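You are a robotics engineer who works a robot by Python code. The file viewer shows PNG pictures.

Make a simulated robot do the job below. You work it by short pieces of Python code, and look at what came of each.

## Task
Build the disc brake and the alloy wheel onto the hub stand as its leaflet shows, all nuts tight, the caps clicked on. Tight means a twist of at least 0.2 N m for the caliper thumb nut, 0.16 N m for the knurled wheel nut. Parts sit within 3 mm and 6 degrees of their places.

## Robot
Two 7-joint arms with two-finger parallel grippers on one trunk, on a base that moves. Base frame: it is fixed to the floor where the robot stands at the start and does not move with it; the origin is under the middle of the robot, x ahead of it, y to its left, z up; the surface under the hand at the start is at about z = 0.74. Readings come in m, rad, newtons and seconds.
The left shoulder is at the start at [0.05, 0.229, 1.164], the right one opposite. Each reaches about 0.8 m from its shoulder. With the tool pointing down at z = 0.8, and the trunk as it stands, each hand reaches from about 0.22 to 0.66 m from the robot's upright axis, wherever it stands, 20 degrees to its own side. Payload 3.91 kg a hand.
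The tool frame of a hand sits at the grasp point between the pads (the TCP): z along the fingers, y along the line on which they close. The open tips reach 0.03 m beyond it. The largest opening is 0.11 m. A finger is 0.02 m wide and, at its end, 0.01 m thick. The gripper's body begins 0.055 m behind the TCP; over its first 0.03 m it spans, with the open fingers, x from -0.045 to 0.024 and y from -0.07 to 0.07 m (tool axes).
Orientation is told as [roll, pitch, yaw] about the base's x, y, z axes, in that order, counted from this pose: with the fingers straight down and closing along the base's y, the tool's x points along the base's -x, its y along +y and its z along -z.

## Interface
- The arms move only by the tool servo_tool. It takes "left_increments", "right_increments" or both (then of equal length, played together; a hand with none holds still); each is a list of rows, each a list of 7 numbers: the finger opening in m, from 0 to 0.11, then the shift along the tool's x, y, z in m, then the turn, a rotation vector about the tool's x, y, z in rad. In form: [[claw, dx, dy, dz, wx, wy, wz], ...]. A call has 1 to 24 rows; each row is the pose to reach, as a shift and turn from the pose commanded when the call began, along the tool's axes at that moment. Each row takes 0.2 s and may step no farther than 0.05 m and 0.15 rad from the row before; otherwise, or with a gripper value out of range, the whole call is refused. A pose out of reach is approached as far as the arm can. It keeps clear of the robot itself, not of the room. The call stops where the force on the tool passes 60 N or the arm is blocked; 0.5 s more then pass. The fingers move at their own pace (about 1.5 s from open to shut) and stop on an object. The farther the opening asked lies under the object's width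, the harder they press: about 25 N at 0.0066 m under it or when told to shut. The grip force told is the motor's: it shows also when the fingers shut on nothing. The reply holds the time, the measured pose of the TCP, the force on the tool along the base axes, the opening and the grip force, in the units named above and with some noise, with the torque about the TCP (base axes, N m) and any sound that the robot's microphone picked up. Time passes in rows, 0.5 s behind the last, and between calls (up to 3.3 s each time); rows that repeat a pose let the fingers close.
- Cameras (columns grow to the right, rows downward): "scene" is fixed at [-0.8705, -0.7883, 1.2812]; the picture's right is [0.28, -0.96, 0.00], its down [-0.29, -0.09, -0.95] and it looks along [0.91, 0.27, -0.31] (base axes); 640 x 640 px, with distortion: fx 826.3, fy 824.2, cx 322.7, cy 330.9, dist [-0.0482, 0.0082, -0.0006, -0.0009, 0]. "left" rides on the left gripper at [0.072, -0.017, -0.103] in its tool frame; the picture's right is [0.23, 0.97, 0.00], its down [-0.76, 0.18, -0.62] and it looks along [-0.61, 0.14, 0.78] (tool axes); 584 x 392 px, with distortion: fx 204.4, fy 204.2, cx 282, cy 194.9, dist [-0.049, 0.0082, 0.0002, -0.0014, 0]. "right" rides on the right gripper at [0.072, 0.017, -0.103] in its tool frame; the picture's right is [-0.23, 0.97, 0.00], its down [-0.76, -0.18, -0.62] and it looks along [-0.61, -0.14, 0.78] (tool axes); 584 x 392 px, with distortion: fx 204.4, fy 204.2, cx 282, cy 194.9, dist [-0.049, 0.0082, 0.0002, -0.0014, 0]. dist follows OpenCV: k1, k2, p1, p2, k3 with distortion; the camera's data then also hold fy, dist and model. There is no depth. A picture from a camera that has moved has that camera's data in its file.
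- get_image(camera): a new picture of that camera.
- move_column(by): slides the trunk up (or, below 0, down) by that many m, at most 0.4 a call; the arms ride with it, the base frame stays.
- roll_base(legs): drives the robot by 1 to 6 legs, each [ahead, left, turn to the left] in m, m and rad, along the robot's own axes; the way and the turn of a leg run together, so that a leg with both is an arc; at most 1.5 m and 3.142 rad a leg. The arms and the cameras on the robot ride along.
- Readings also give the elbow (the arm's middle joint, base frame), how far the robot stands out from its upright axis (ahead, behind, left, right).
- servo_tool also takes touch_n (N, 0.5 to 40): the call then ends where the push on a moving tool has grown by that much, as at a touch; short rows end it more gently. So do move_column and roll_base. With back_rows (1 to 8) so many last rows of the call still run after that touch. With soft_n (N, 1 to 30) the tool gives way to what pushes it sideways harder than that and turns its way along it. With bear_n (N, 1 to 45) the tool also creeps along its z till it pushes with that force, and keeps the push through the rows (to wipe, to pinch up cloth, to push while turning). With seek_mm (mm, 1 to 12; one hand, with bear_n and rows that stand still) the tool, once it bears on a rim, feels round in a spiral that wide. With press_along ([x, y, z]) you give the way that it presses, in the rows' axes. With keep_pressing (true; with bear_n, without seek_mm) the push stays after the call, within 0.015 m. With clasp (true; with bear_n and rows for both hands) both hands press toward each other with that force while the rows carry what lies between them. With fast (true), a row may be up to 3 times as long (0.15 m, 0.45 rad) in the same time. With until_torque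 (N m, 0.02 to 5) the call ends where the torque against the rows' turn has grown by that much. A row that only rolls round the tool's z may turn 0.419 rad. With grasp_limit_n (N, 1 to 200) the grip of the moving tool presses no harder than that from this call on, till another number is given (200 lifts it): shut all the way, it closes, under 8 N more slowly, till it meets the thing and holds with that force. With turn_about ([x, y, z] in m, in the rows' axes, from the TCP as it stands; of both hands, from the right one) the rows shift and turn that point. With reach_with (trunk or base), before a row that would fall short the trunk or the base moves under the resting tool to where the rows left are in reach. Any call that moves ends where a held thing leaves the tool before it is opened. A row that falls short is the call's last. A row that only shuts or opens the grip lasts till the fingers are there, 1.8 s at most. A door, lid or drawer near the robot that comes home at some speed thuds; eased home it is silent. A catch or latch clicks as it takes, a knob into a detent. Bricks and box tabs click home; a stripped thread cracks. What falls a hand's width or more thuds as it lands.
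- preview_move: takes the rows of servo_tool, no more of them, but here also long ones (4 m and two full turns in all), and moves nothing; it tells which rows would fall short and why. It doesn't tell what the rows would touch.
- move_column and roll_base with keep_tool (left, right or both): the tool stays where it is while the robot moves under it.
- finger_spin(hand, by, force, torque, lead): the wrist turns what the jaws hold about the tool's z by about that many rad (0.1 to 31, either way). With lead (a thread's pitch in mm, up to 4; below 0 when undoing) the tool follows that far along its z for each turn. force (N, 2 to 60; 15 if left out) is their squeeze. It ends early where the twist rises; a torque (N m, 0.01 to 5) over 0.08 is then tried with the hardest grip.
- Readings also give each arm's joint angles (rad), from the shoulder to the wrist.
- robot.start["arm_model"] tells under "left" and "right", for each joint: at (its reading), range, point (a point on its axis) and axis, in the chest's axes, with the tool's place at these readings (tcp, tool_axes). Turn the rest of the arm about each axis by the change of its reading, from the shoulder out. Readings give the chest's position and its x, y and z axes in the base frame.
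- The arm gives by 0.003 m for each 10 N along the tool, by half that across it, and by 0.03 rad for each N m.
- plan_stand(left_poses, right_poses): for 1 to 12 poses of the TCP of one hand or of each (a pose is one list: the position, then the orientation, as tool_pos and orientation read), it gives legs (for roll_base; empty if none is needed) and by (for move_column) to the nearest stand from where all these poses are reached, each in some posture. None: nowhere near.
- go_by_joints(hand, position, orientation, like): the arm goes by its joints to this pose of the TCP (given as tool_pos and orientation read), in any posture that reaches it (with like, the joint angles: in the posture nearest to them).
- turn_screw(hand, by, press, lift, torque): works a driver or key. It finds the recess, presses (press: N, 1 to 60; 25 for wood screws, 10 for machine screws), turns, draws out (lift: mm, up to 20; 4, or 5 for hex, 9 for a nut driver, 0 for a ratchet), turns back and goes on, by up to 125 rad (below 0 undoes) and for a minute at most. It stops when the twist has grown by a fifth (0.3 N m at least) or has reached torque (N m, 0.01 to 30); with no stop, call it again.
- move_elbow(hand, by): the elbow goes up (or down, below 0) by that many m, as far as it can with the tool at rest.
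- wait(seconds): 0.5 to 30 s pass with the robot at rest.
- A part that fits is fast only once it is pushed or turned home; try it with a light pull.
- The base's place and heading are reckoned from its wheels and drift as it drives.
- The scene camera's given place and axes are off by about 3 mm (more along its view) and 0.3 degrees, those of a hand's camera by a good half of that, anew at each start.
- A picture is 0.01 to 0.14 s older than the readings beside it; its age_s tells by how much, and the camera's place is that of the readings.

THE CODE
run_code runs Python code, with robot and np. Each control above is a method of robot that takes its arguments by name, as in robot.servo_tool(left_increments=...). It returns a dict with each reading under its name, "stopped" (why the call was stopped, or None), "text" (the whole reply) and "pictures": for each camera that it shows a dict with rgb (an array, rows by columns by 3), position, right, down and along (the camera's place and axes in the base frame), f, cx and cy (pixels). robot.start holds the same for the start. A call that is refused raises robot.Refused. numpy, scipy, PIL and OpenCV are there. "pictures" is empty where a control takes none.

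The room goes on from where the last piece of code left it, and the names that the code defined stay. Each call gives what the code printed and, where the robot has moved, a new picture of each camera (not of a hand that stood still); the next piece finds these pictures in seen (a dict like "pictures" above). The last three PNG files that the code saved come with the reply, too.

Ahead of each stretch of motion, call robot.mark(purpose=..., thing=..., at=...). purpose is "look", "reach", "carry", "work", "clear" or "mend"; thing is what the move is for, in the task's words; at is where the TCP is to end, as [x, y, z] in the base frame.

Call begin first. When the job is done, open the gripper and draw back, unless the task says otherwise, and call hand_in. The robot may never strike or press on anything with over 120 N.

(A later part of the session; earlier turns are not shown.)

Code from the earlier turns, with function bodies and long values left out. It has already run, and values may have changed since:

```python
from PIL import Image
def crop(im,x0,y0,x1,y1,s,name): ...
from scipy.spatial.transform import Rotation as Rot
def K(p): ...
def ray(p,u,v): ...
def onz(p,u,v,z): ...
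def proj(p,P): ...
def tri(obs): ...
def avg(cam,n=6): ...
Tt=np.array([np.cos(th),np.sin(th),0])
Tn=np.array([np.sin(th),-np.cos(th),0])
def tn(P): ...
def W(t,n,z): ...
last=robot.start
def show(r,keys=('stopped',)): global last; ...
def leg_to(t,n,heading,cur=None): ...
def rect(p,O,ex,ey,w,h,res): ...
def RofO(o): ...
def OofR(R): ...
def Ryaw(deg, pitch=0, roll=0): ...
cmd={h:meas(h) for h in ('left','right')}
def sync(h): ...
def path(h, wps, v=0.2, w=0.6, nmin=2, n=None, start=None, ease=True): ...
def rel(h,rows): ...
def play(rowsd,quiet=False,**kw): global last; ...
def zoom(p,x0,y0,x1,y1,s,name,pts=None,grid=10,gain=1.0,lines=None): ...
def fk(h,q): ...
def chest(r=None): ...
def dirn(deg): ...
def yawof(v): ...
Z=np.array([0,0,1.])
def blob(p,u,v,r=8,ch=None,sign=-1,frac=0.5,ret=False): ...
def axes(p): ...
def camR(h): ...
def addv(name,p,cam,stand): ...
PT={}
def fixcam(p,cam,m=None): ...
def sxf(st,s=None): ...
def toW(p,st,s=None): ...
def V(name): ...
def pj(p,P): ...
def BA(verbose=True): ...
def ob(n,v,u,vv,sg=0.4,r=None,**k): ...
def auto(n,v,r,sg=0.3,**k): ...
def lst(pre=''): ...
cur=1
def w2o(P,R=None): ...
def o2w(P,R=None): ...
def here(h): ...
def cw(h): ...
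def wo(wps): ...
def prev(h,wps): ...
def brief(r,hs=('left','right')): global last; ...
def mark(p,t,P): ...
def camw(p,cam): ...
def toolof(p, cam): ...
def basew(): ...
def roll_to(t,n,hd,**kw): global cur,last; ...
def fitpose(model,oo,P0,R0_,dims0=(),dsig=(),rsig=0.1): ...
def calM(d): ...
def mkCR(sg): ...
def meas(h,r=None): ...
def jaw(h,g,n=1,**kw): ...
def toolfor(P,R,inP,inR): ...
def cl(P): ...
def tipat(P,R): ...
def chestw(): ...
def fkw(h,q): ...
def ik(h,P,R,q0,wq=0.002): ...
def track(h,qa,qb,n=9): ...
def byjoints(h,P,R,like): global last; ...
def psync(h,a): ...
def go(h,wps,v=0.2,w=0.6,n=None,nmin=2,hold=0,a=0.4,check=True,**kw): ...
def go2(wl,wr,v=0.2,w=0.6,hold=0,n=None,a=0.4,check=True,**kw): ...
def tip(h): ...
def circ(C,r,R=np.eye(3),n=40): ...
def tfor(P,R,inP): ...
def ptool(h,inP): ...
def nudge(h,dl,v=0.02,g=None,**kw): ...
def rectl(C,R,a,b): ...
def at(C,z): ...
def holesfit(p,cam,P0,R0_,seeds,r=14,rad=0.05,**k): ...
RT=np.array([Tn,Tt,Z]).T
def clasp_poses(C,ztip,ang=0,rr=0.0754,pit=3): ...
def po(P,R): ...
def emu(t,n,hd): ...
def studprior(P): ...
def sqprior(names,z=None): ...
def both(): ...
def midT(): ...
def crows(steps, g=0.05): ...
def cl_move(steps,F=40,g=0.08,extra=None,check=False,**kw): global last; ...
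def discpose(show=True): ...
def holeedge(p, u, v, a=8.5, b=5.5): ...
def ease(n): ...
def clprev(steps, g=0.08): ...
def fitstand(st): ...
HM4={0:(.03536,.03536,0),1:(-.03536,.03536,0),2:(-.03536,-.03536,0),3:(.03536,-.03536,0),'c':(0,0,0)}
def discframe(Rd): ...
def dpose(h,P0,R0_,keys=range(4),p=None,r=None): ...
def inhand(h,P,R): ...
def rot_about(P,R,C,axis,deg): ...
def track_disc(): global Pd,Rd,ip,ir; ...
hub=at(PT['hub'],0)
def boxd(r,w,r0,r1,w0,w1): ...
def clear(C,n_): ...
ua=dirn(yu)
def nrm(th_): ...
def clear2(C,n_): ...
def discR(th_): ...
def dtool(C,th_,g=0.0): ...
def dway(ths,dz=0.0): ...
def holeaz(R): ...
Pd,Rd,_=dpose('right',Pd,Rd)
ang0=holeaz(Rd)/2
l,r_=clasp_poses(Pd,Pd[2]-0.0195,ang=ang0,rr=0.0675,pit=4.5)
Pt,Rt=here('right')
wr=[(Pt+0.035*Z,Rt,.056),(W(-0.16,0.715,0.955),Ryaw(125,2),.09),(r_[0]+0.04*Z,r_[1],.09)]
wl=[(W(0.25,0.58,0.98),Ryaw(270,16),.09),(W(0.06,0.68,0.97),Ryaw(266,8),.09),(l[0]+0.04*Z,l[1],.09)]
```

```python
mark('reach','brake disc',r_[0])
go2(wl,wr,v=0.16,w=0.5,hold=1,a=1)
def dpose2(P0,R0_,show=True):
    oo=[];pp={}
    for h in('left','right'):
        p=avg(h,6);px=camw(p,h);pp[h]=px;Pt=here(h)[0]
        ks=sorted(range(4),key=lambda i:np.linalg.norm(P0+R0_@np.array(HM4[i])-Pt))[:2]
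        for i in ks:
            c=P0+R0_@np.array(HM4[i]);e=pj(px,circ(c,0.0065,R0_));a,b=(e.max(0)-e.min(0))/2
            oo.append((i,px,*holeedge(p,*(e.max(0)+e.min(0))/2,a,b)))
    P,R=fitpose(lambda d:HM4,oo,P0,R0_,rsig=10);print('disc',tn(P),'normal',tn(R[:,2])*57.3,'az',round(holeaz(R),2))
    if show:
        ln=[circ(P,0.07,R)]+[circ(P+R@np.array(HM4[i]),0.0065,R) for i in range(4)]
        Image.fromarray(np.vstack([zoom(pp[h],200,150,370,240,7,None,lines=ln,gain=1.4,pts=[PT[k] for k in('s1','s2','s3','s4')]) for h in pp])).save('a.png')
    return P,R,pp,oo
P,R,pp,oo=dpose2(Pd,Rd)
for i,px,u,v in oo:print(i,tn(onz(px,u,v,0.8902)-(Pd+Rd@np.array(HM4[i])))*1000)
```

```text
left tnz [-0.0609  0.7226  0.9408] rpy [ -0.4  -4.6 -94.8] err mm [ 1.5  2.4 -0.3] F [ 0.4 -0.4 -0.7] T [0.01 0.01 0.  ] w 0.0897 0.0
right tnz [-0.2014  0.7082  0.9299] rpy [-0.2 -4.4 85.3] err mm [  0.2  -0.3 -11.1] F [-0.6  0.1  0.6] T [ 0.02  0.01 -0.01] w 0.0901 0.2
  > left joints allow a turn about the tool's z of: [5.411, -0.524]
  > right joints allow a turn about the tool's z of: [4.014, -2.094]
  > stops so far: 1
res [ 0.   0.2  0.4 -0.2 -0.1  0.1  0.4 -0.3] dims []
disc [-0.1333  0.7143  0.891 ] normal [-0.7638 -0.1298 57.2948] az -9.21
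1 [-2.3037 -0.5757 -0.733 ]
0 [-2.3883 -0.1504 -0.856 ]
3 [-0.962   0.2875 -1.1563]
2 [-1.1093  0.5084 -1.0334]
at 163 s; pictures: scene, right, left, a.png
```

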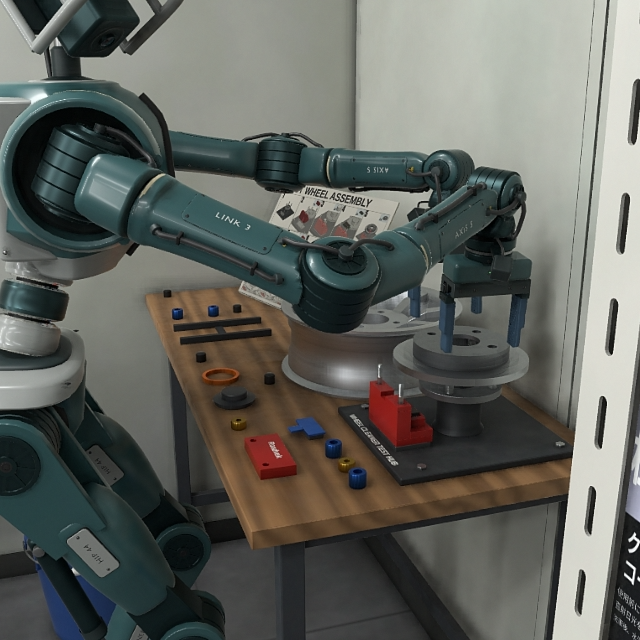

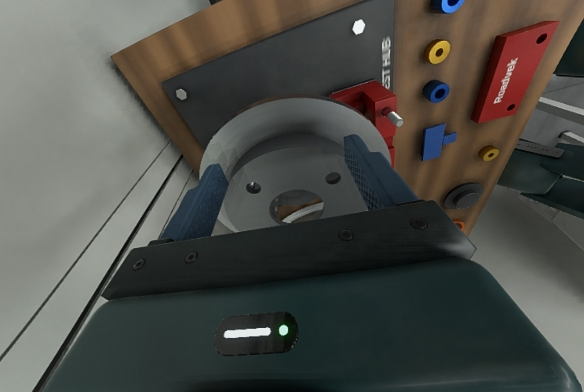

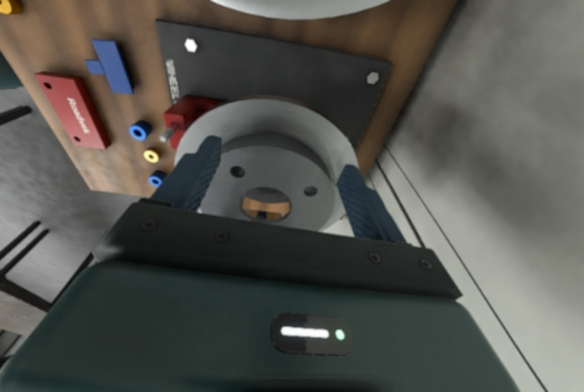

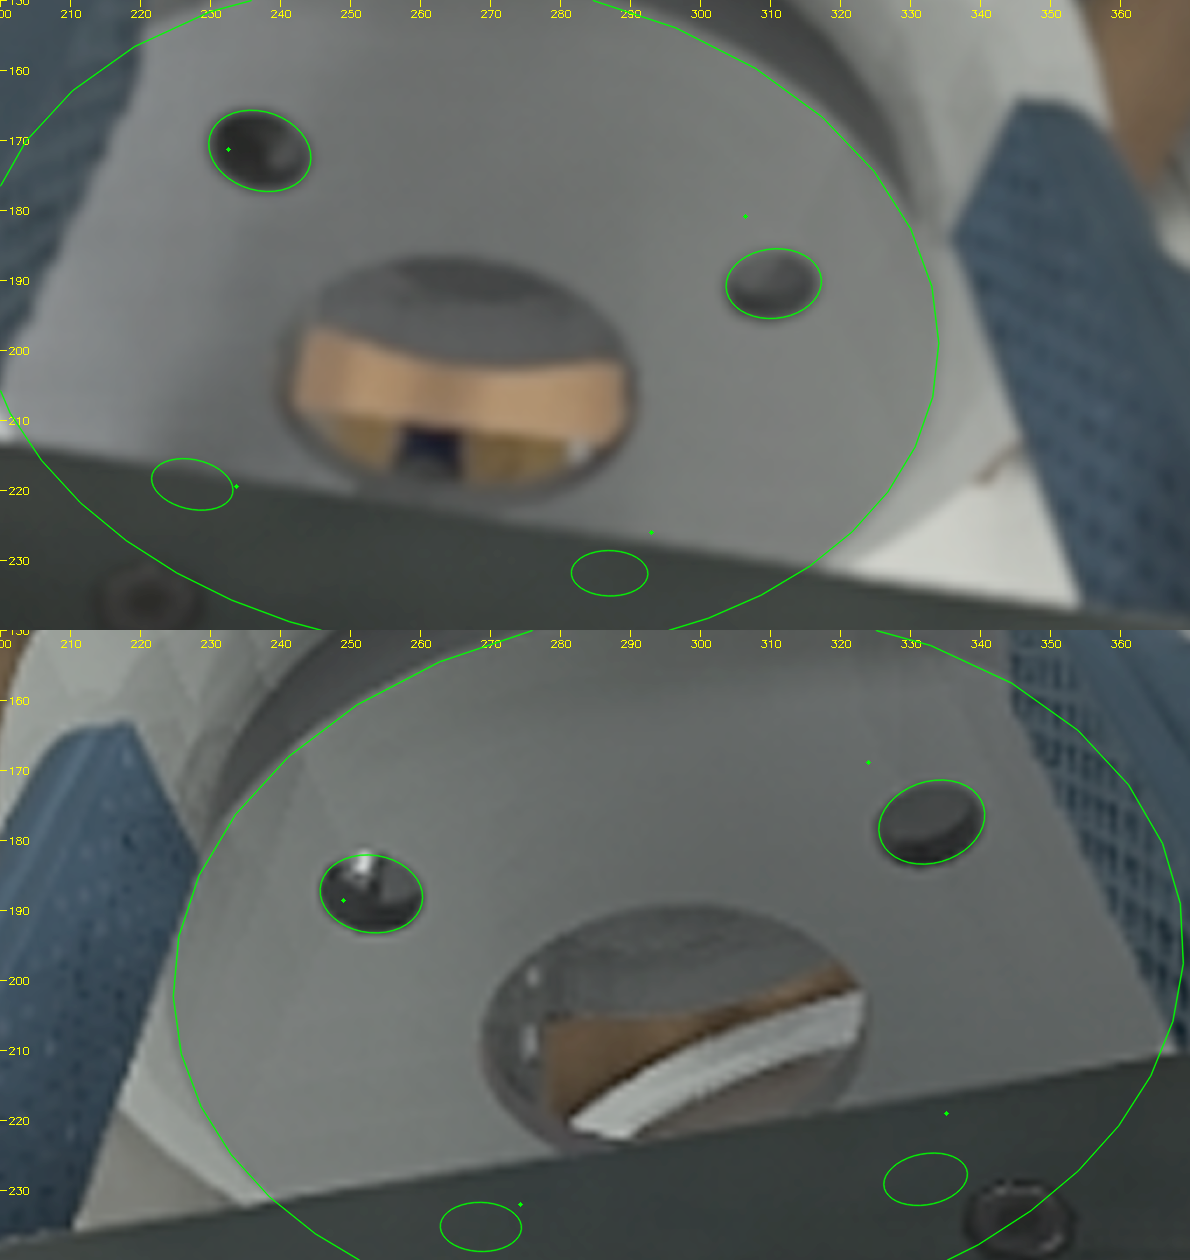

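```python
Pd=at((P+Pd)/2,0.8905);Pd=Pd-0.0007*Tt
l,r_=clasp_poses(Pd,0.871,ang=-4.7,rr=0.0675,pit=4.5)
go2([(l[0]+0.02*Z,l[1],.09),(l[0],l[1],.09)],[(r_[0]+0.018*Z,r_[1],.09),(r_[0],r_[1],.09)],v=0.04,hold=1,a=1)
both();print(tn(l[0]+0.0295*l[1][:,2]),tn(r_[0]+0.0295*r_[1][:,2]))
cR={'left':cmd['left'][1],'right':cmd['right'][1]}
mark('work','brake disc',r_[0])
cl_move([(Z*0,0)]*6,F=20,g=0.09)
P,R,pp,oo=dpose2(Pd,Rd)
```

```text
left tnz [-0.0639  0.7202  0.9007] rpy [  0.1  -4.3 -94.3] err mm [-0.2  0.2  0.2] F [0.5 0.2 2.8] T [ 0.07  0.02 -0.03] w 0.0897 0.2
right tnz [-0.2023  0.7074  0.9013] rpy [-0.1 -4.4 85.3] err mm [ 0.5 -1.2  0.9] F [0.4 0.3 0.5] T [-0.03 -0.02  0.  ] w 0.0901 0.1
  > left joints allow a turn about the tool's z of: [5.411, -0.524]
  > right joints allow a turn about the tool's z of: [4.189, -2.094]
  > stops so far: 1
tips [-0.0662  0.7201  0.8712] [-0.2001  0.7077  0.8719] gap 0.1345
[-0.066   0.7199  0.871 ] [-0.2006  0.7088  0.871 ]
left tnz [-0.0671  0.7198  0.9001] rpy [ -0.1  -2.6 -95.2] err mm [0. 0. 0.] F [19.1 -4.6  5.1] T [ 0.35  0.52 -0.91] w 0.0911 2.5
right tnz [-0.1976  0.7085  0.9003] rpy [-0.1 -3.2 84.8] err mm [0. 0. 0.] F [-20.    1.    1.9] T [-0.18 -0.53  0.05] w 0.0912 3.1
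  > left_mean force: [10.19, 10.26, 4.35]
  > right_mean force: [-10.04, -7.67, 0.88]
  > left joints allow a turn about the tool's z of: [5.411, -0.524]
  > right joints allow a turn about the tool's z of: [4.189, -2.094]
  > stops so far: 1
tips [-0.0684  0.7197  0.8707] [-0.1959  0.7087  0.8708] gap 0.128
left_mean force [14.2 -2.8  4.4]
right_mean force [-12.6   0.7   0.9]
res [-0.1 -0.2 -0.4  0.3  0.  -0.2 -0.5  0.4] dims []
disc [-0.1321  0.7147  0.89  ] normal [-1.7437 -0.2838 57.2728] az -8.85
at 167 s; pictures: scene, right, left, a.png
```

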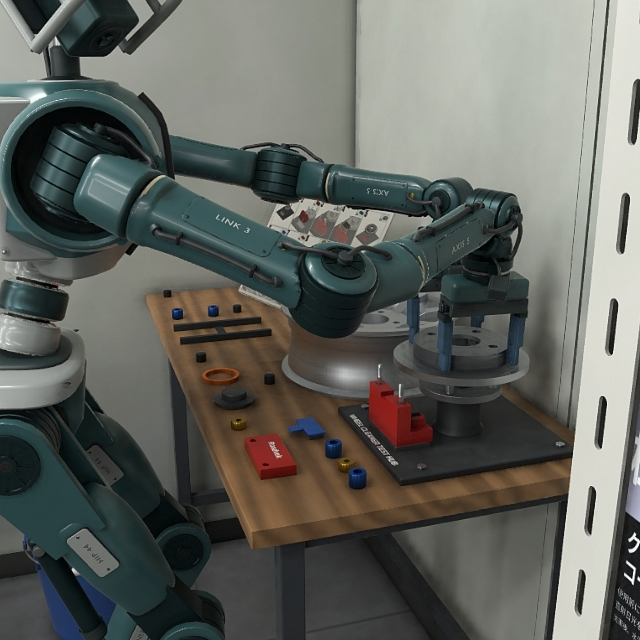

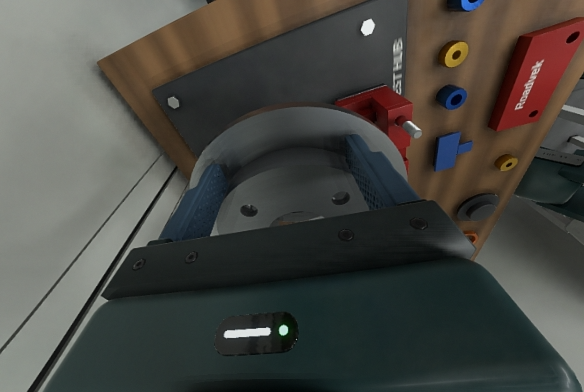

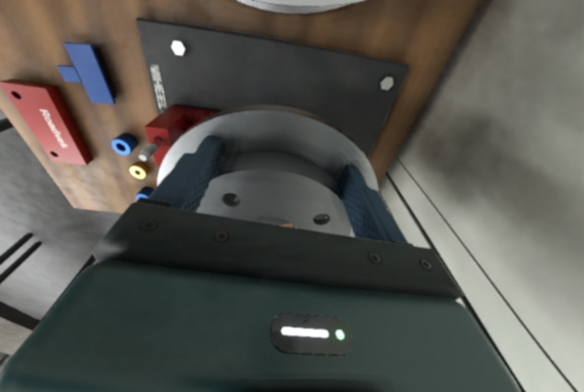

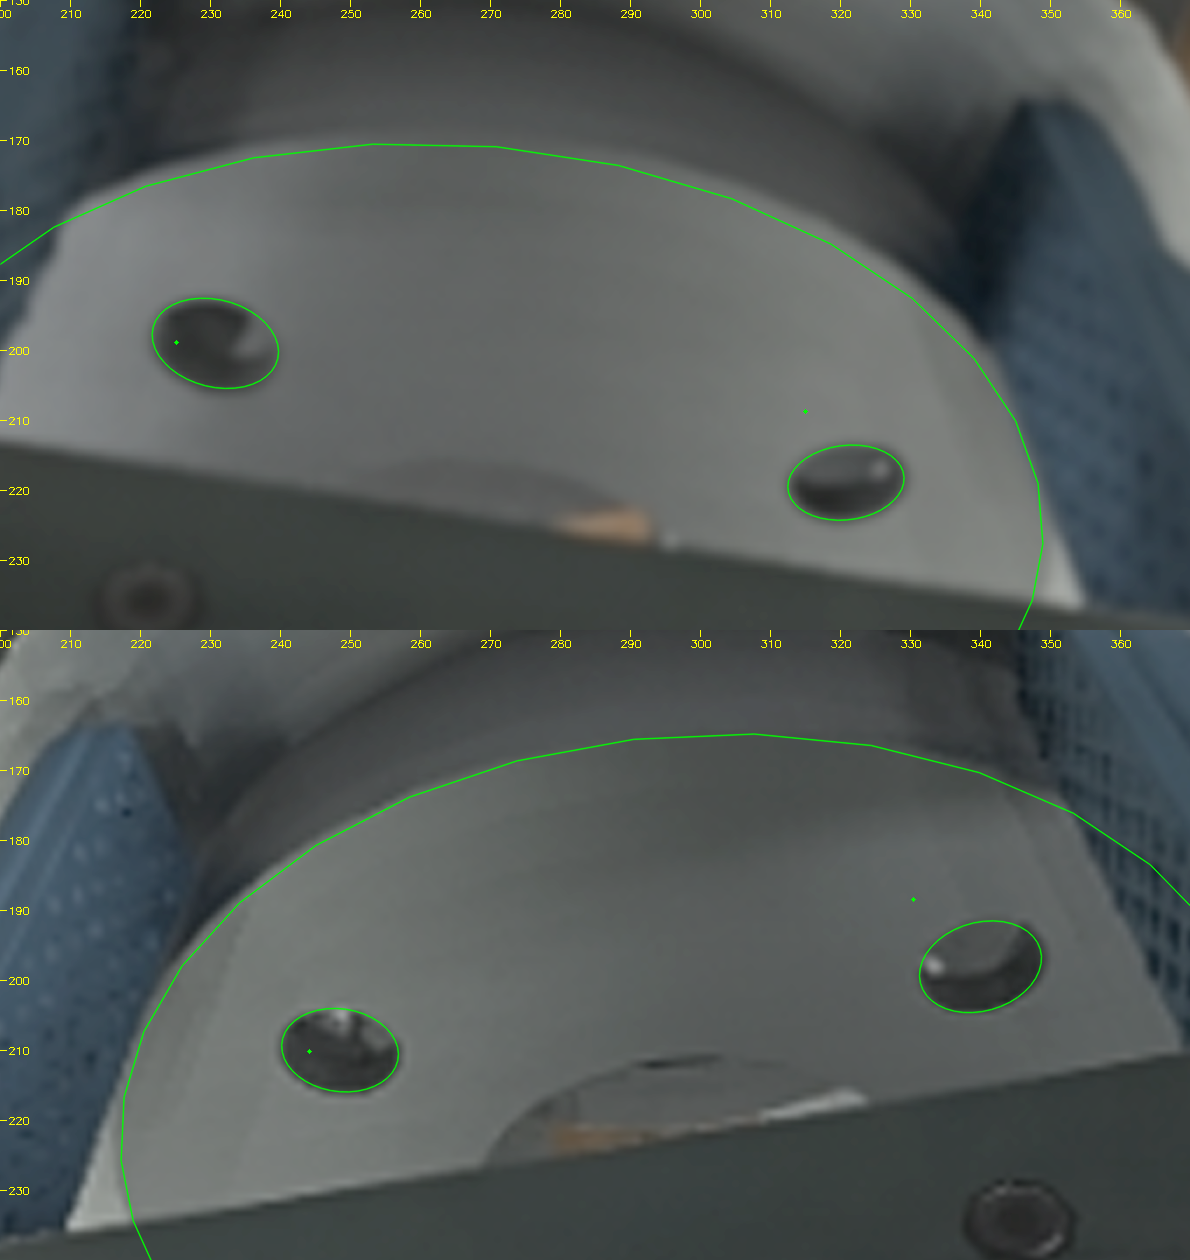

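```python
def cl_move(steps,F=45,g=0.09,extra=None,xyaw=None,**kw):
    global last
    for h in cR: cmd[h]=(meas(h)[0],cR[h])
    m,ta=midT();rows=crows(steps,g);A,_=sxf(cur);extra=extra or {};xyaw=xyaw or {}
    for h in cR:
        d=A.T@extra.get(h,np.zeros(3));y=np.radians(xyaw.get(h,0));d=d-np.cross(y*Z,cmd[h][0]-m)
        for i,rw in enumerate(rows[h+'_increments']):
            f=min(1,(i+1)/3);rw[1:4]=[float(x) for x in np.array(rw[1:4])+cR[h].T@d*f];rw[4:7]=[float(x) for x in np.array(rw[4:7])+cR[h].T@Z*y*f]
    r=robot.servo_tool(**rows,clasp=True,bear_n=F,turn_about=[float(x) for x in ta],**kw);last=r
    for h in cR: cR[h]=Rot.from_rotvec(Z*np.radians(steps[-1][1]+xyaw.get(h,0))).as_matrix()@cR[h];cmd[h]=(meas(h)[0],cR[h])
    brief(r);both();return r
cl_move([(Z*0.0015*min(1,(i+1)/3),0) for i in range(8)],xyaw={'left':-2.0},extra={'left':-0.001*Tn})
P,R,pp,oo=dpose2(P,R)
```

```text
left tnz [-0.0699  0.7211  0.8997] rpy [ -0.5  -0.5 -96.2] err mm [0. 0. 0.] F [44.9 -4.   4.1] T [ 0.21  1.07 -0.44] w 0.093 7.5
right tnz [-0.1959  0.7097  0.9024] rpy [-0.  -0.8 84.2] err mm [0. 0. 0.] F [-45.   -4.4   1.6] T [-0.16 -1.24  0.17] w 0.092 5.3
  > left_mean force: [34.36, 28.7, 4.71]
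  > right_mean force: [-38.32, -22.12, 1.92]
  > left joints allow a turn about the tool's z of: [2.793, -0.698]
  > right joints allow a turn about the tool's z of: [2.443, -2.094]
  > stops so far: 1
tips [-0.0701  0.7208  0.8702] [-0.1955  0.7098  0.8729] gap 0.126
left_mean force [44.5 -4.5  4.7]
right_mean force [-44.1  -3.2   1.9]
res [ 0.2  0.2  0.1 -0.2  0.1  0.2  0.2 -0.2] dims []
disc [-0.1328  0.7155  0.8909] normal [ 0.639   0.2099 57.2961] az -8.03
at 169 s; pictures: scene, a.png
```

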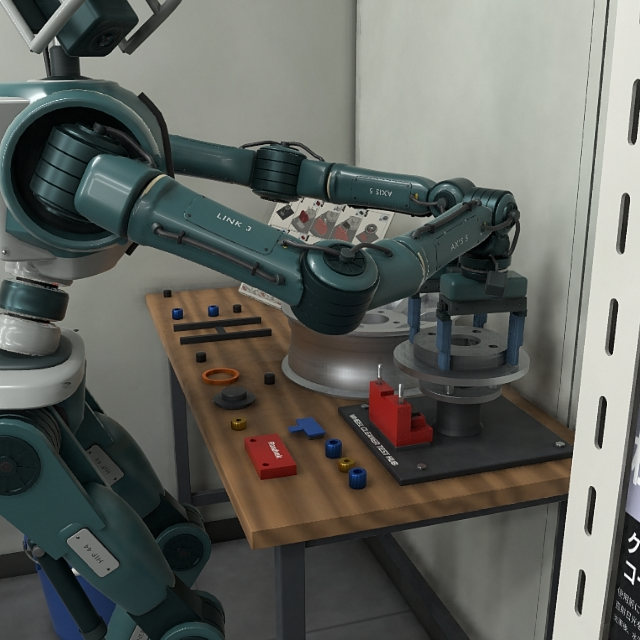

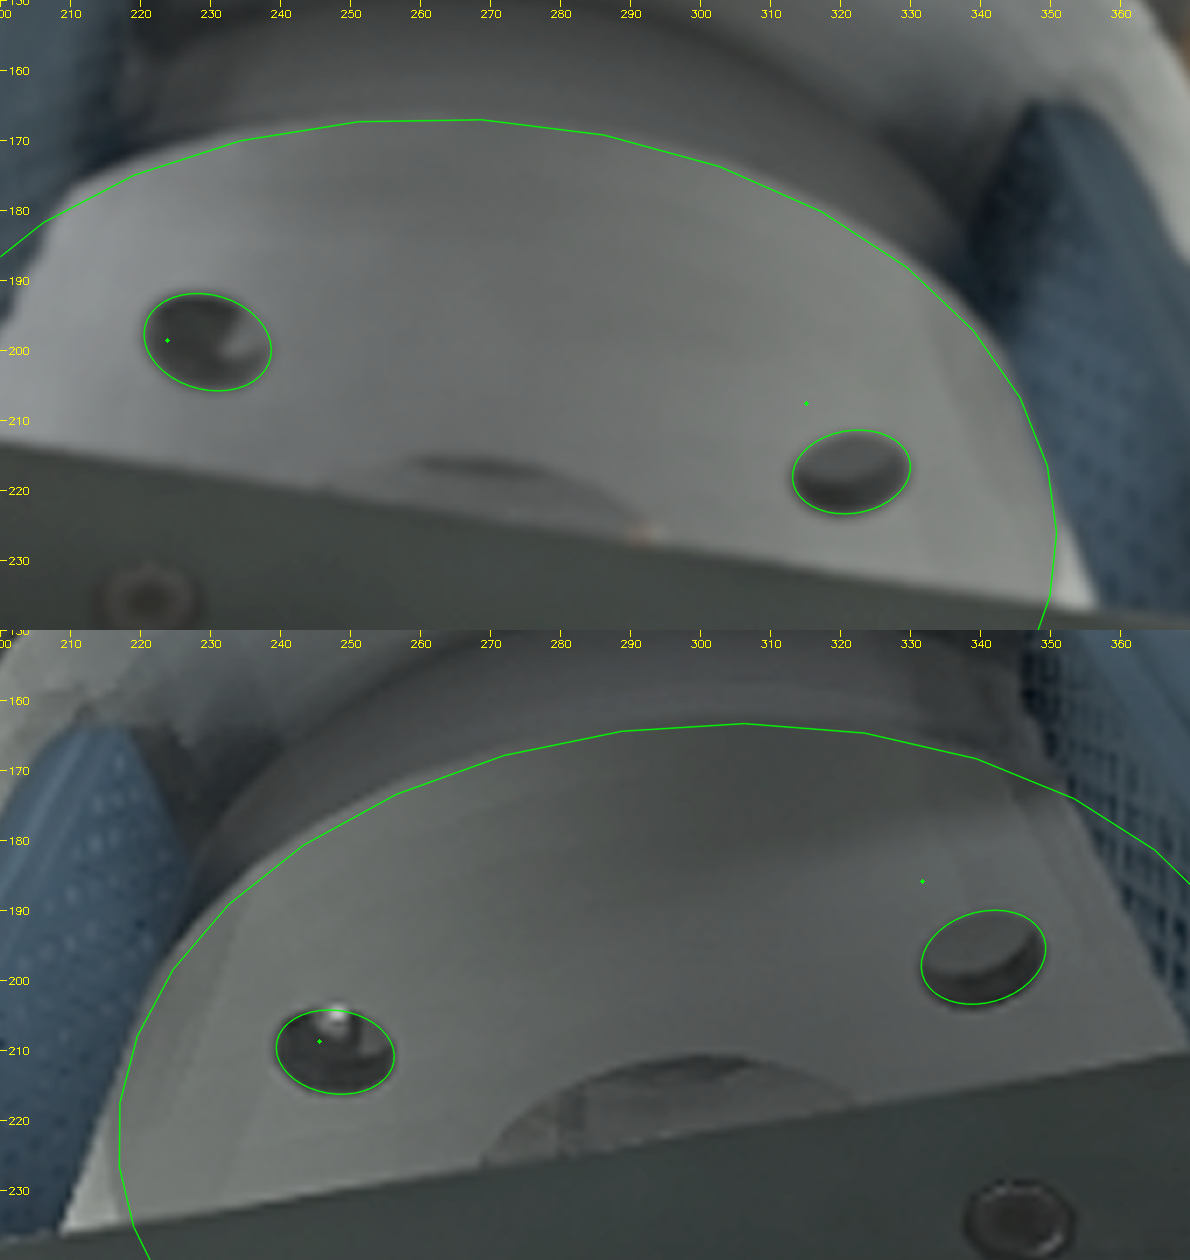

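```python
st=[((0.007*Z-0.0015*Tn-0.001*Tt)*min(1,(i+1)/5),0) for i in range(5)]
st+=[(st[-1][0],8.3*u) for u in ease(8)];st+=st[-1:]*3
cl_move(st,extra={'left':0.001*Z})
A=Rot.from_rotvec(Z*np.radians(8.3)).as_matrix()
P,R,pp,oo=dpose2(P+0.002*Z,A@R)
```

```text
left tnz [-0.0732  0.7156  0.9003] rpy [ -0.3  -0.3 -88.4] err mm [0. 0. 0.] F [44.2 -9.8 -8.4] T [ 0.13  1.25 -0.69] w 0.0932 9.2
right tnz [-0.1988  0.7208  0.902 ] rpy [ 0.5 -0.6 91.7] err mm [0. 0. 0.] F [-44.2   9.6  -8.4] T [ 0.05 -1.28 -0.11] w 0.0936 9.2
  > left_mean force: [32.21, 33.26, -7.75]
  > right_mean force: [-31.71, -31.35, -8.37]
  > left joints allow a turn about the tool's z of: [2.793, -0.524]
  > right joints allow a turn about the tool's z of: [2.443, -1.92]
  > stops so far: 1
tips [-0.0734  0.7155  0.8708] [-0.1985  0.7206  0.8725] gap 0.1253
left_mean force [45.3 -9.5 -7.8]
right_mean force [-43.8   8.2  -8.4]
res [ 0.3  0.4 -2.4 -1.1 -3.  -0.9  0.   0.6] dims []
disc [-0.1322  0.7161  0.8944] normal [-1.0646  0.93   57.2826] az -2.08
at 172 s; pictures: scene, right, left, a.png
```

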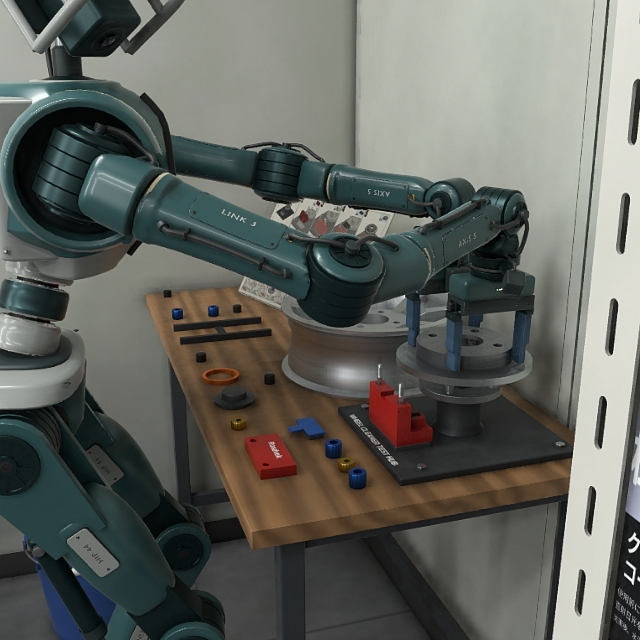

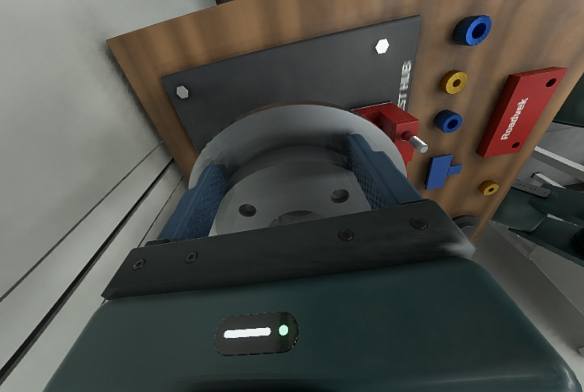

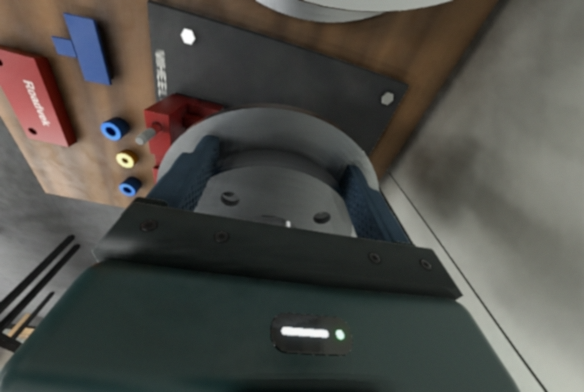

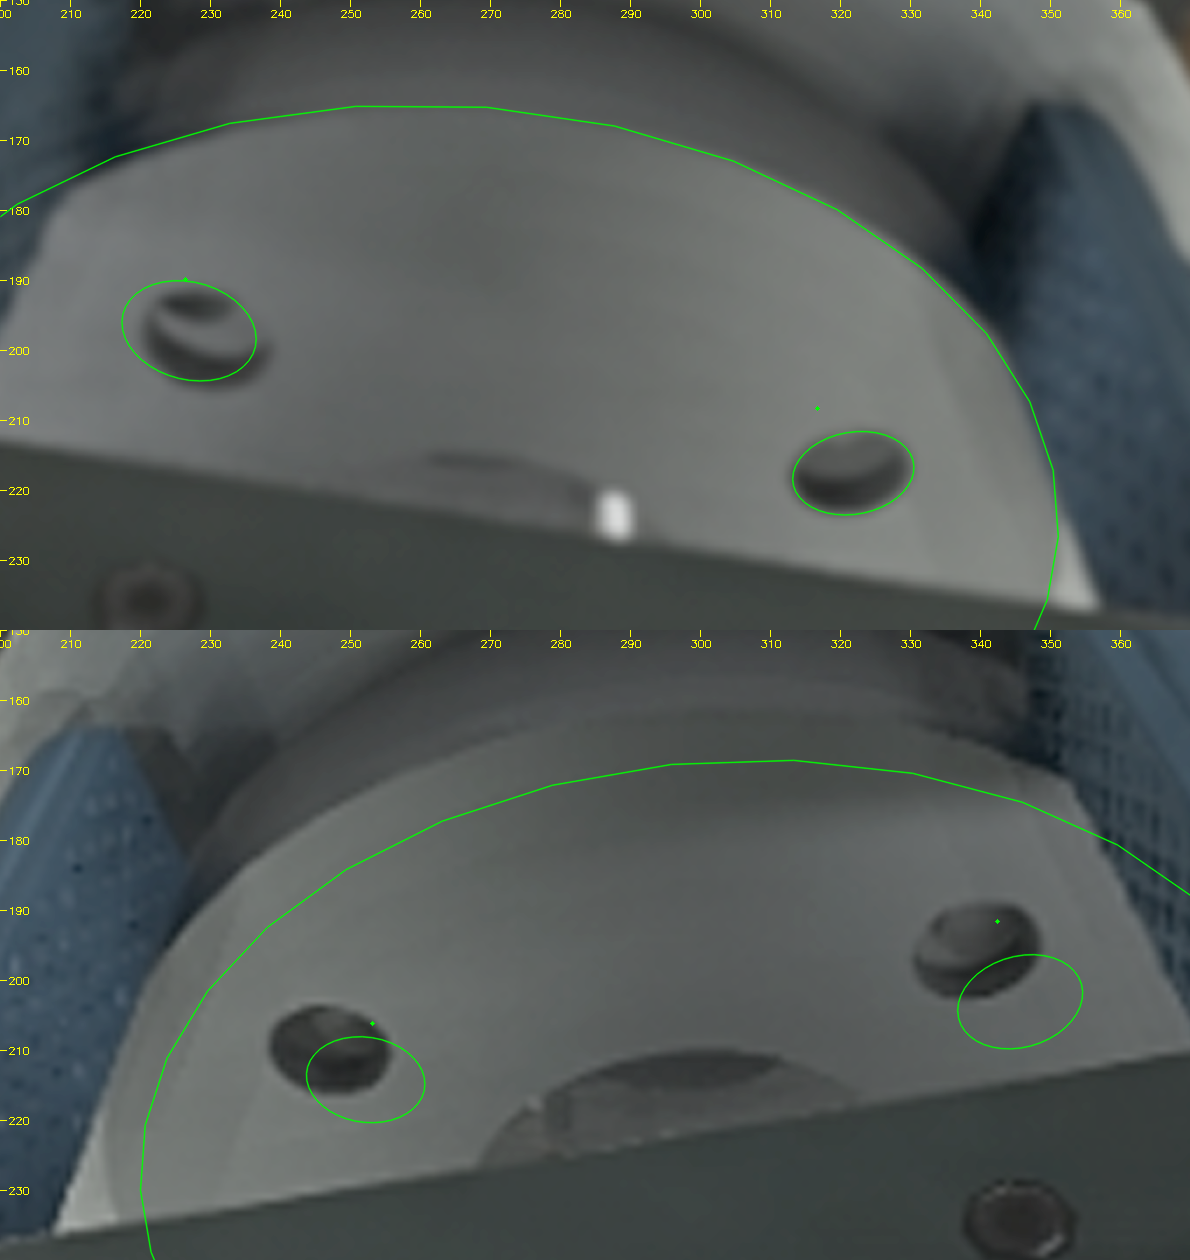

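```python
seeds={'left':[(229.5,198.7,9,6.8),(321.5,217.3,8.5,6)],'right':[(247,209.8,8.5,6.2),(339.5,195.8,9,6.7)]}
def dpose3(show=True,zt=None):
    oo=[];pp={};Pl,Pr=here('left')[0],here('right')[0];P0=(Pl+Pr)/2-0.01*Z;R0_=RT
    for h in('left','right'):
        p=avg(h,8);px=camw(p,h);pp[h]=px
        for j,(u,v,a,b) in enumerate(seeds[h]):
            c=holeedge(p,u,v,a,b);seeds[h][j]=(c[0],c[1],a,b);q=onz(px,*c,P0[2]);i=min(range(4),key=lambda i:np.linalg.norm(P0+R0_@np.array(HM4[i])-q));oo.append((i,px,*c))
    P,R=fitpose(lambda d:HM4,oo,P0,R0_,rsig=10);print('disc',tn(P),'off hub mm',(tn(P-hub)[:2]*1000).round(1),'normal',(tn(R[:,2])*57.3).round(1),'az',round(holeaz(R),2),[np.round(o[2:],1).tolist() for o in oo])
    for i,px,u,v in oo:
        q=onz(px,u,v,zt or P[2]);k=min(('s1','s2','s3','s4'),key=lambda k:np.linalg.norm((PT[k]-q)[:2]));print('  ',k,(tn(q-PT[k])[:2]*1000).round(1))
    if show:
        ln=[circ(P+R@np.array(HM4[i]),0.0065,R) for i in range(4)]
        ls=[circ(PT[k],0.0052) for k in('s1','s2','s3','s4')]
        tiles=[[zoom(pp[h],u-16,v-15,u+16,v+11,11,None,lines=(ls if w else None),gain=1.7,grid=0) for h in pp for u,v,_,_ in seeds[h]] for w in(0,1)]
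        Image.fromarray(np.vstack([np.hstack(t_) for t_ in tiles])).save('a.png')
    return P,R
P,R=dpose3(zt=0.8905)
S30=avg('scene',8);ln=[circ(P,0.027,R),circ(P,0.07,R),circ(P-0.024*R[:,2],0.1,R),circ(P-0.034*R[:,2],0.1,R)]
zoom(fixcam(S30,'scene'),385,310,545,410,8,'b.png',lines=ln,gain=1.3)
for h,ks in(('left',['bolt1','bolt4']),('right',['bolt2','bolt3'])):
    p=avg(h,4);px=camw(p,h)
    for k in ks: uv=pj(px,PT[k]);b=blob(p,*uv,11,sign=1);print(h,k,(tn(onz(px,*b,PT[k][2])-PT[k])*1000).round(1))
```

```text
res [ 0.1  0.1  0.  -0.1  0.1  0.1  0.1 -0.1] dims []
disc [-0.136   0.7185  0.8907] off hub mm [-2.1  3.7] normal [-0.4  0.  57.3] az -0.33 [[229.4, 198.5], [321.5, 217.3], [247.0, 210.0], [339.5, 195.7]]
   s1 [-2.2  3.7]
   s4 [-2.8  4.2]
   s3 [-2.4  3.6]
   s2 [-1.8  3.5]
left bolt1 [0.6 1.6 0. ]
left bolt4 [0.2 1.9 0. ]
right bolt2 [0.4 0.7 0. ]
right bolt3 [-0.3  1.   0. ]
at 172 s; pictures: a.png, b.png
```

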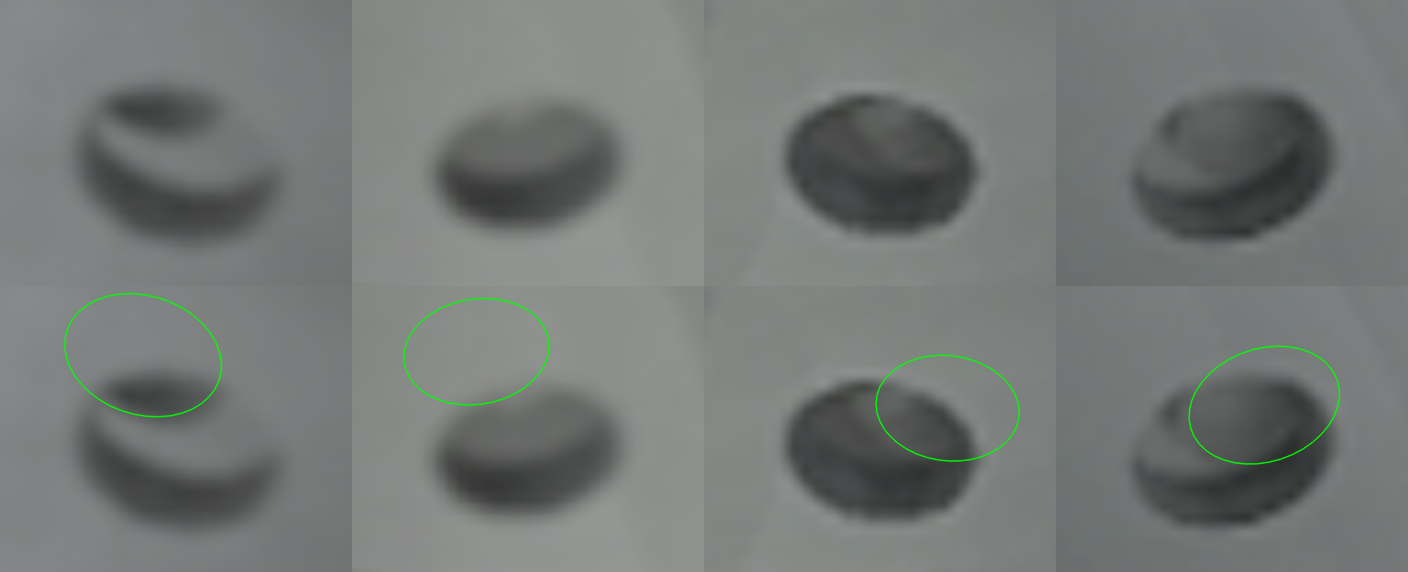

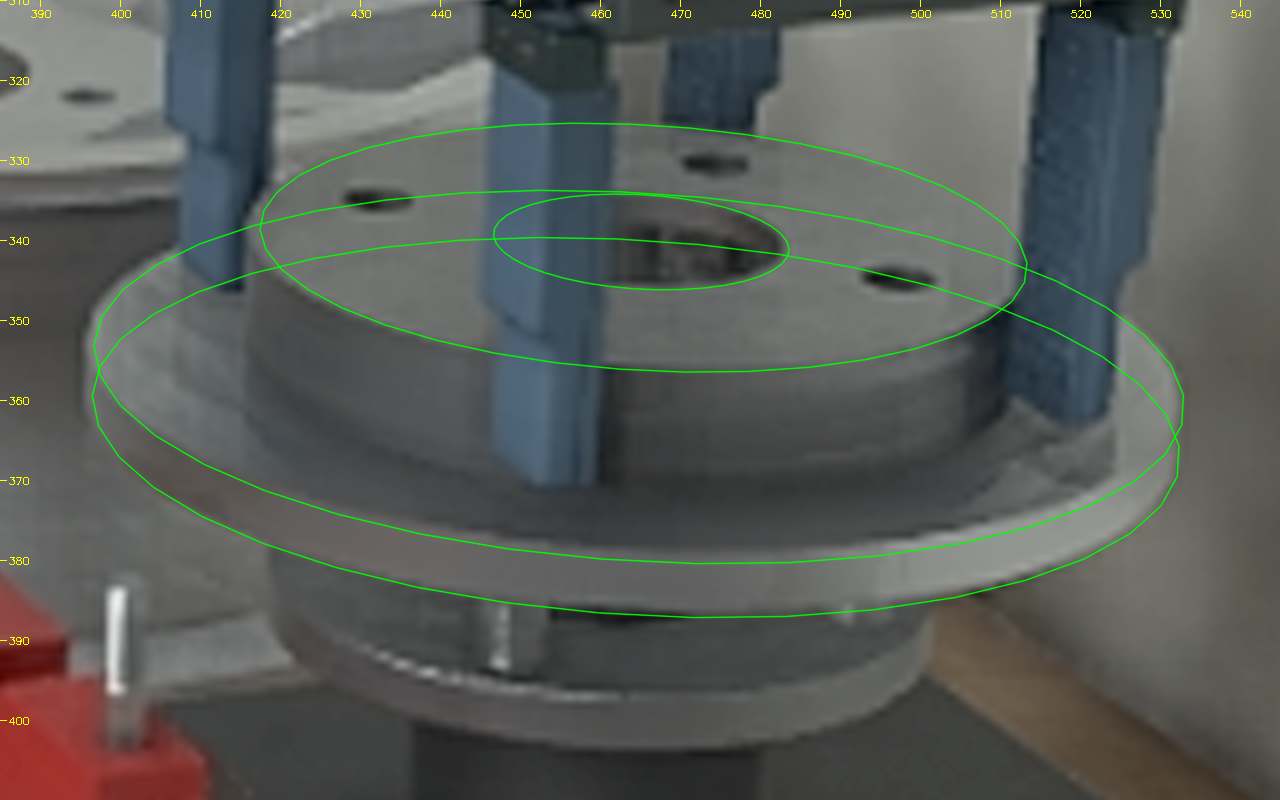

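```python
st=[(W(0.0025,-0.0026,-0.0005)*u,0.3*u) for u in ease(5)];st+=st[-1:]*3
cl_move(st)
P,R=dpose3(zt=0.8905)
```

```text
left tnz [-0.0713  0.7116  0.8991] rpy [ -0.4  -0.4 -88.2] err mm [0. 0. 0.] F [ 44.2  -8.6 -11.2] T [ 0.11  1.16 -0.56] w 0.0935 8.7
right tnz [-0.1958  0.7182  0.8998] rpy [ 0.5 -0.4 92. ] err mm [0. 0. 0.] F [-43.2   7.7 -10.8] T [-0.13 -1.34 -0.13] w 0.0936 9.1
  > left_mean force: [31.72, 32.33, -10.75]
  > right_mean force: [-31.33, -32.26, -10.88]
  > left joints allow a turn about the tool's z of: [2.793, -0.349]
  > right joints allow a turn about the tool's z of: [2.443, -1.92]
  > stops so far: 1
tips [-0.0715  0.7114  0.8696] [-0.1956  0.7179  0.8703] gap 0.1243
left_mean force [ 44.4  -9.  -10.8]
right_mean force [-44.    9.1 -10.9]
res [ 0.2  0.3  0.4 -0.3  0.1  0.3  0.5 -0.5] dims []
disc [-0.1338  0.7151  0.8894] off hub mm [0.1 0.3] normal [-0.8  0.1 57.3] az 0.42 [[229.5, 198.5], [321.5, 217.0], [247.0, 209.9], [339.4, 195.6]]
   s1 [ 0.6 -0.1]
   s4 [ 0.6 -0.5]
   s3 [-1.3 -0.1]
   s2 [-1.1  1.3]
at 174 s; pictures: scene, right, left, a.png
```

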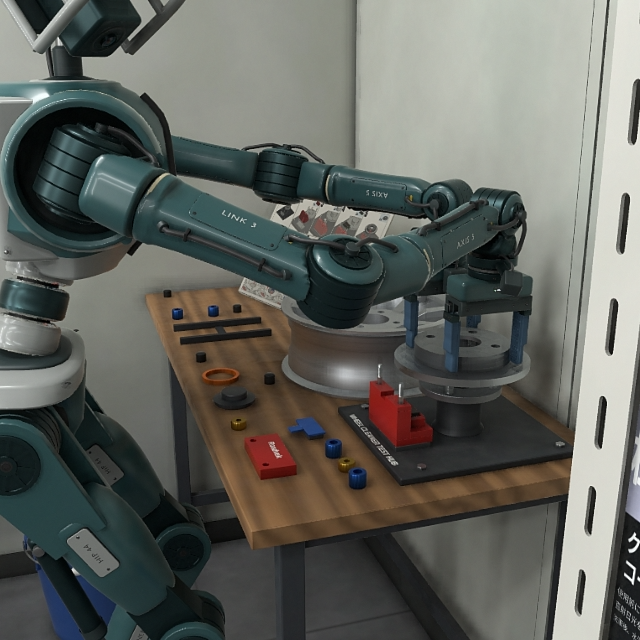

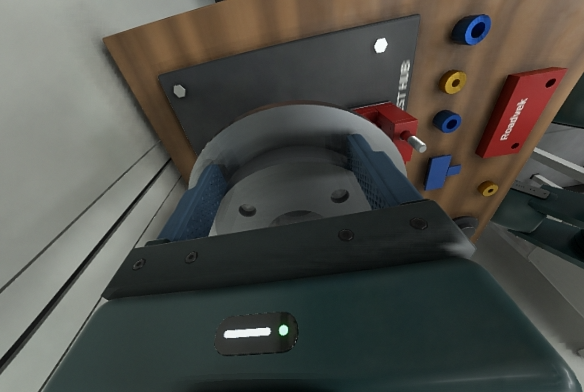

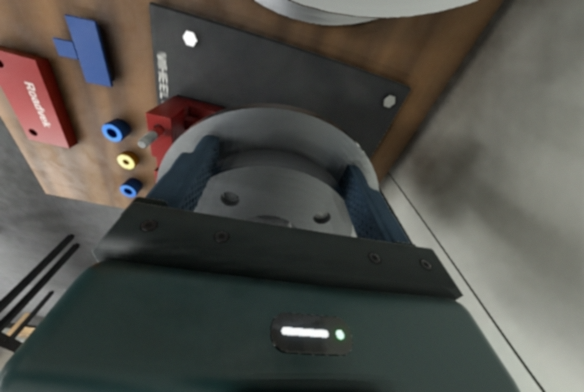

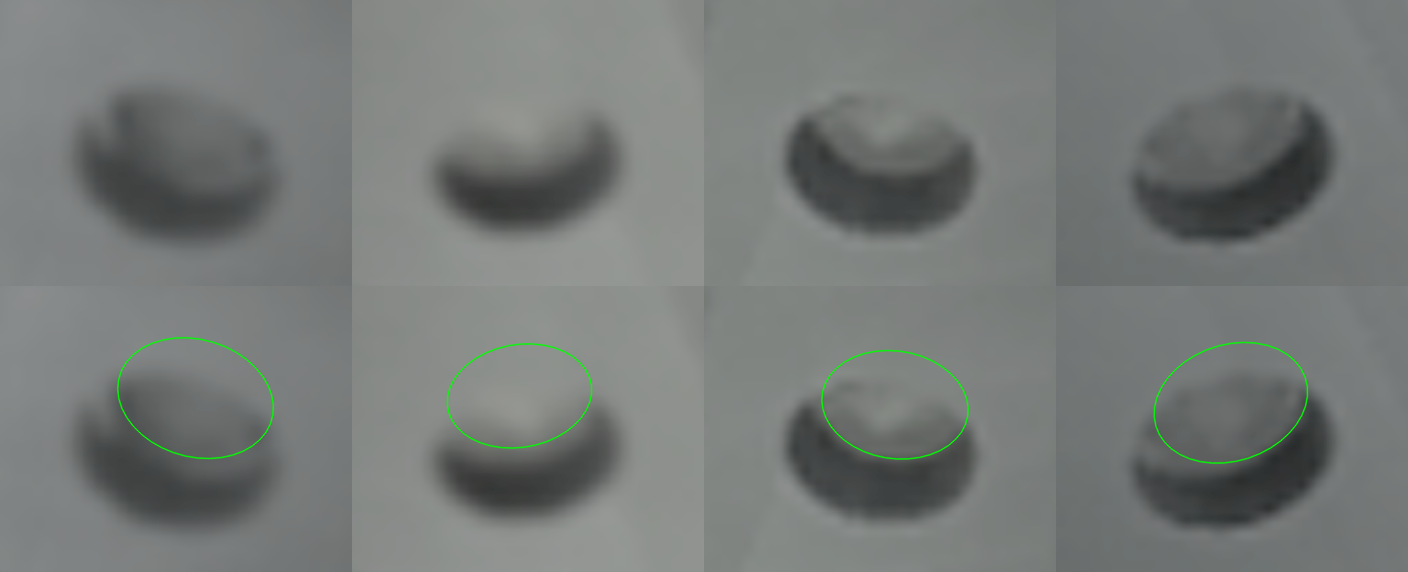

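```python
mark('carry','brake disc',at(hub,0.84)-0.063*Tt)
st=[(W(0,0,-0.02)*u,0) for u in ease(6)];st+=st[-1:]*2
cl_move(st)
```

```text
left tnz [-0.0713  0.7129  0.8782] rpy [ -0.3  -0.5 -88.1] err mm [0. 0. 0.] F [ 43.5  -9.7 -10.3] T [ 0.07  1.07 -0.72] w 0.0935 8.7
right tnz [-0.1953  0.7191  0.8805] rpy [ 0.4 -0.5 92. ] err mm [0. 0. 0.] F [-43.8   9.4 -10.4] T [-0.15 -1.29 -0.11] w 0.0936 8.9
  > left_mean force: [30.69, 32.16, -10.51]
  > right_mean force: [-31.02, -31.95, -11.24]
  > left joints allow a turn about the tool's z of: [2.793, -0.524]
  > right joints allow a turn about the tool's z of: [2.443, -1.92]
  > stops so far: 1
tips [-0.0716  0.7127  0.8487] [-0.1951  0.7189  0.851 ] gap 0.1237
left_mean force [ 43.4  -9.4 -10.5]
right_mean force [-43.6   9.1 -11.2]
at 176 s; pictures: scene, right, left
```

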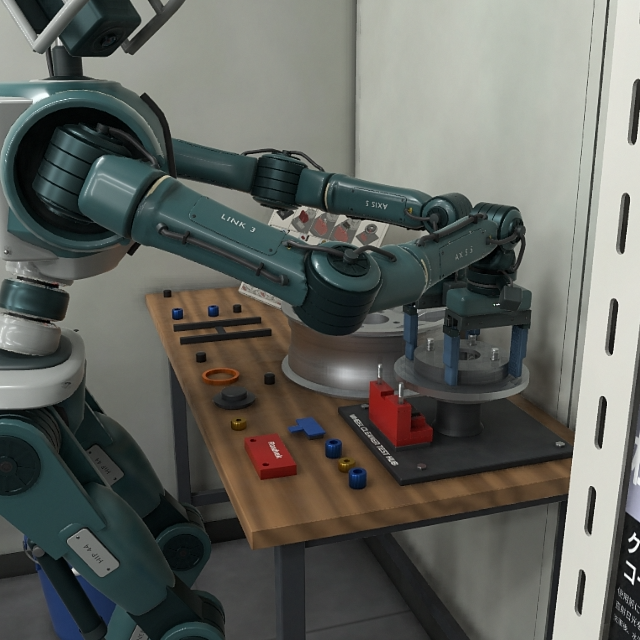

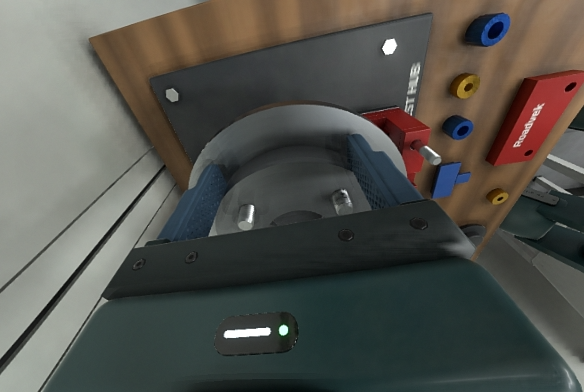

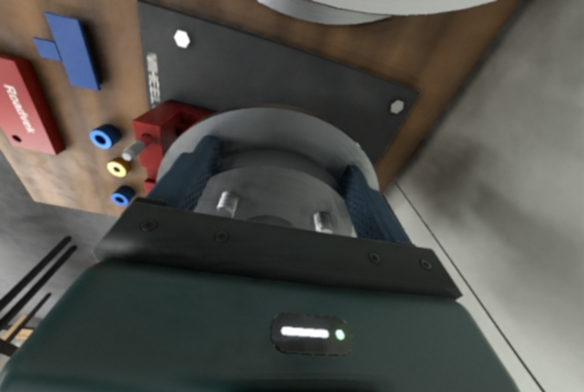

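```python
print(tip('left'), tip('right'))
print(last['text'])
```

```text
[ 0.3403 -0.6303  0.8487] [ 0.2415 -0.7047  0.851 ]
clock: 175.7
left_tool_pos: [0.348, -0.6231, 0.877]
left_orientation: [-0.005, -0.006, -2.494]
left_force: [30.6, 32.4, -10.3]
left_mean force: [30.69, 32.16, -10.51]
left_torque: [0.66, -0.85, -0.72]
left_grip_width: 0.0935
left_gripper_force: 8.7
left_joint angles: [1.328, -0.18, -1.422, 0.674, -1.862, 1.497, 2.536]
left_elbow: [0.4227, -0.3313, 1.0941]
right_tool_pos: [0.2493, -0.6993, 0.8821]
right_orientation: [0.009, -0.01, 0.645]
right_force: [-31.0, -32.3, -10.4]
right_mean force: [-31.02, -31.95, -11.24]
right_torque: [-0.85, 0.98, -0.11]
right_grip_width: 0.0936
right_gripper_force: 8.9
right_joint angles: [1.105, 0.408, -1.009, 1.159, 1.042, -1.707, -1.094]
right_elbow: [-0.0148, -0.5578, 1.0389]
left joints allow a turn about the tool's z of: [2.793, -0.524]
right joints allow a turn about the tool's z of: [2.443, -1.92]
trunk travel left (down, up): [-0.383, 0.12]
robot x, y, heading: [0.1179, -0.1143, -1.039]
stands out: [0.636, 0.295, 0.295, 0.411]
chest position: [0.1172, -0.1144, 1.1631]
chest axes: [[0.5045, -0.8634, -0.002], [0.8634, 0.5045, 0.0004], [0.0007, -0.002, 1.0]]
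stops so far: 1
at 176 s; pictures: none, as the robot has not moved
```

```python
mark('carry','disc',W(-0.0716,0.7127,0.8395))
steps=[(W(0,0,-0.040)*u,0) for u in ease(13)]
steps+= [steps[-1]]*2
r=cl_move(steps)
print(r['left_mean force'],r['right_mean force'],r.get('sound'))
print(r['text'][:200])
```

```text
left tnz [-0.0707  0.711   0.8408] rpy [ -0.4  -0.2 -88.2] err mm [0. 0. 0.] F [ 44.  -10.6  -7. ] T [ 0.    1.07 -0.77] w 0.0936 8.7
right tnz [-0.1954  0.7181  0.8423] rpy [ 0.6 -0.4 91.9] err mm [0. 0. 0.] F [-44.4   9.4  -9.7] T [-0.25 -1.21 -0.1 ] w 0.0937 9.3
  > left_mean force: [31.23, 33.61, -6.3]
  > right_mean force: [-31.13, -32.6, -8.78]
  > left joints allow a turn about the tool's z of: [2.793, -0.524]
  > right joints allow a turn about the tool's z of: [2.443, -1.92]
  > stops so far: 1
tips [-0.0707  0.7108  0.8113] [-0.1951  0.7178  0.8128] gap 0.1246
left_mean force [ 44.7 -10.3  -6.3]
right_mean force [-44.1   9.5  -8.8]
[31.23, 33.61, -6.3] [-31.13, -32.6, -8.78] None
clock: 178.9
left_tool_pos: [0.3476, -0.6217, 0.8391]
left_orientation: [-0.004, -0.004, -2.493]
left_force: [30.5, 33.5, -7.0]
left_mean force: [31.23, 33.61, -6.3]
left_torque: [0.6, -0.88, -0.77]
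l
at 179 s; pictures: scene, right, left
```

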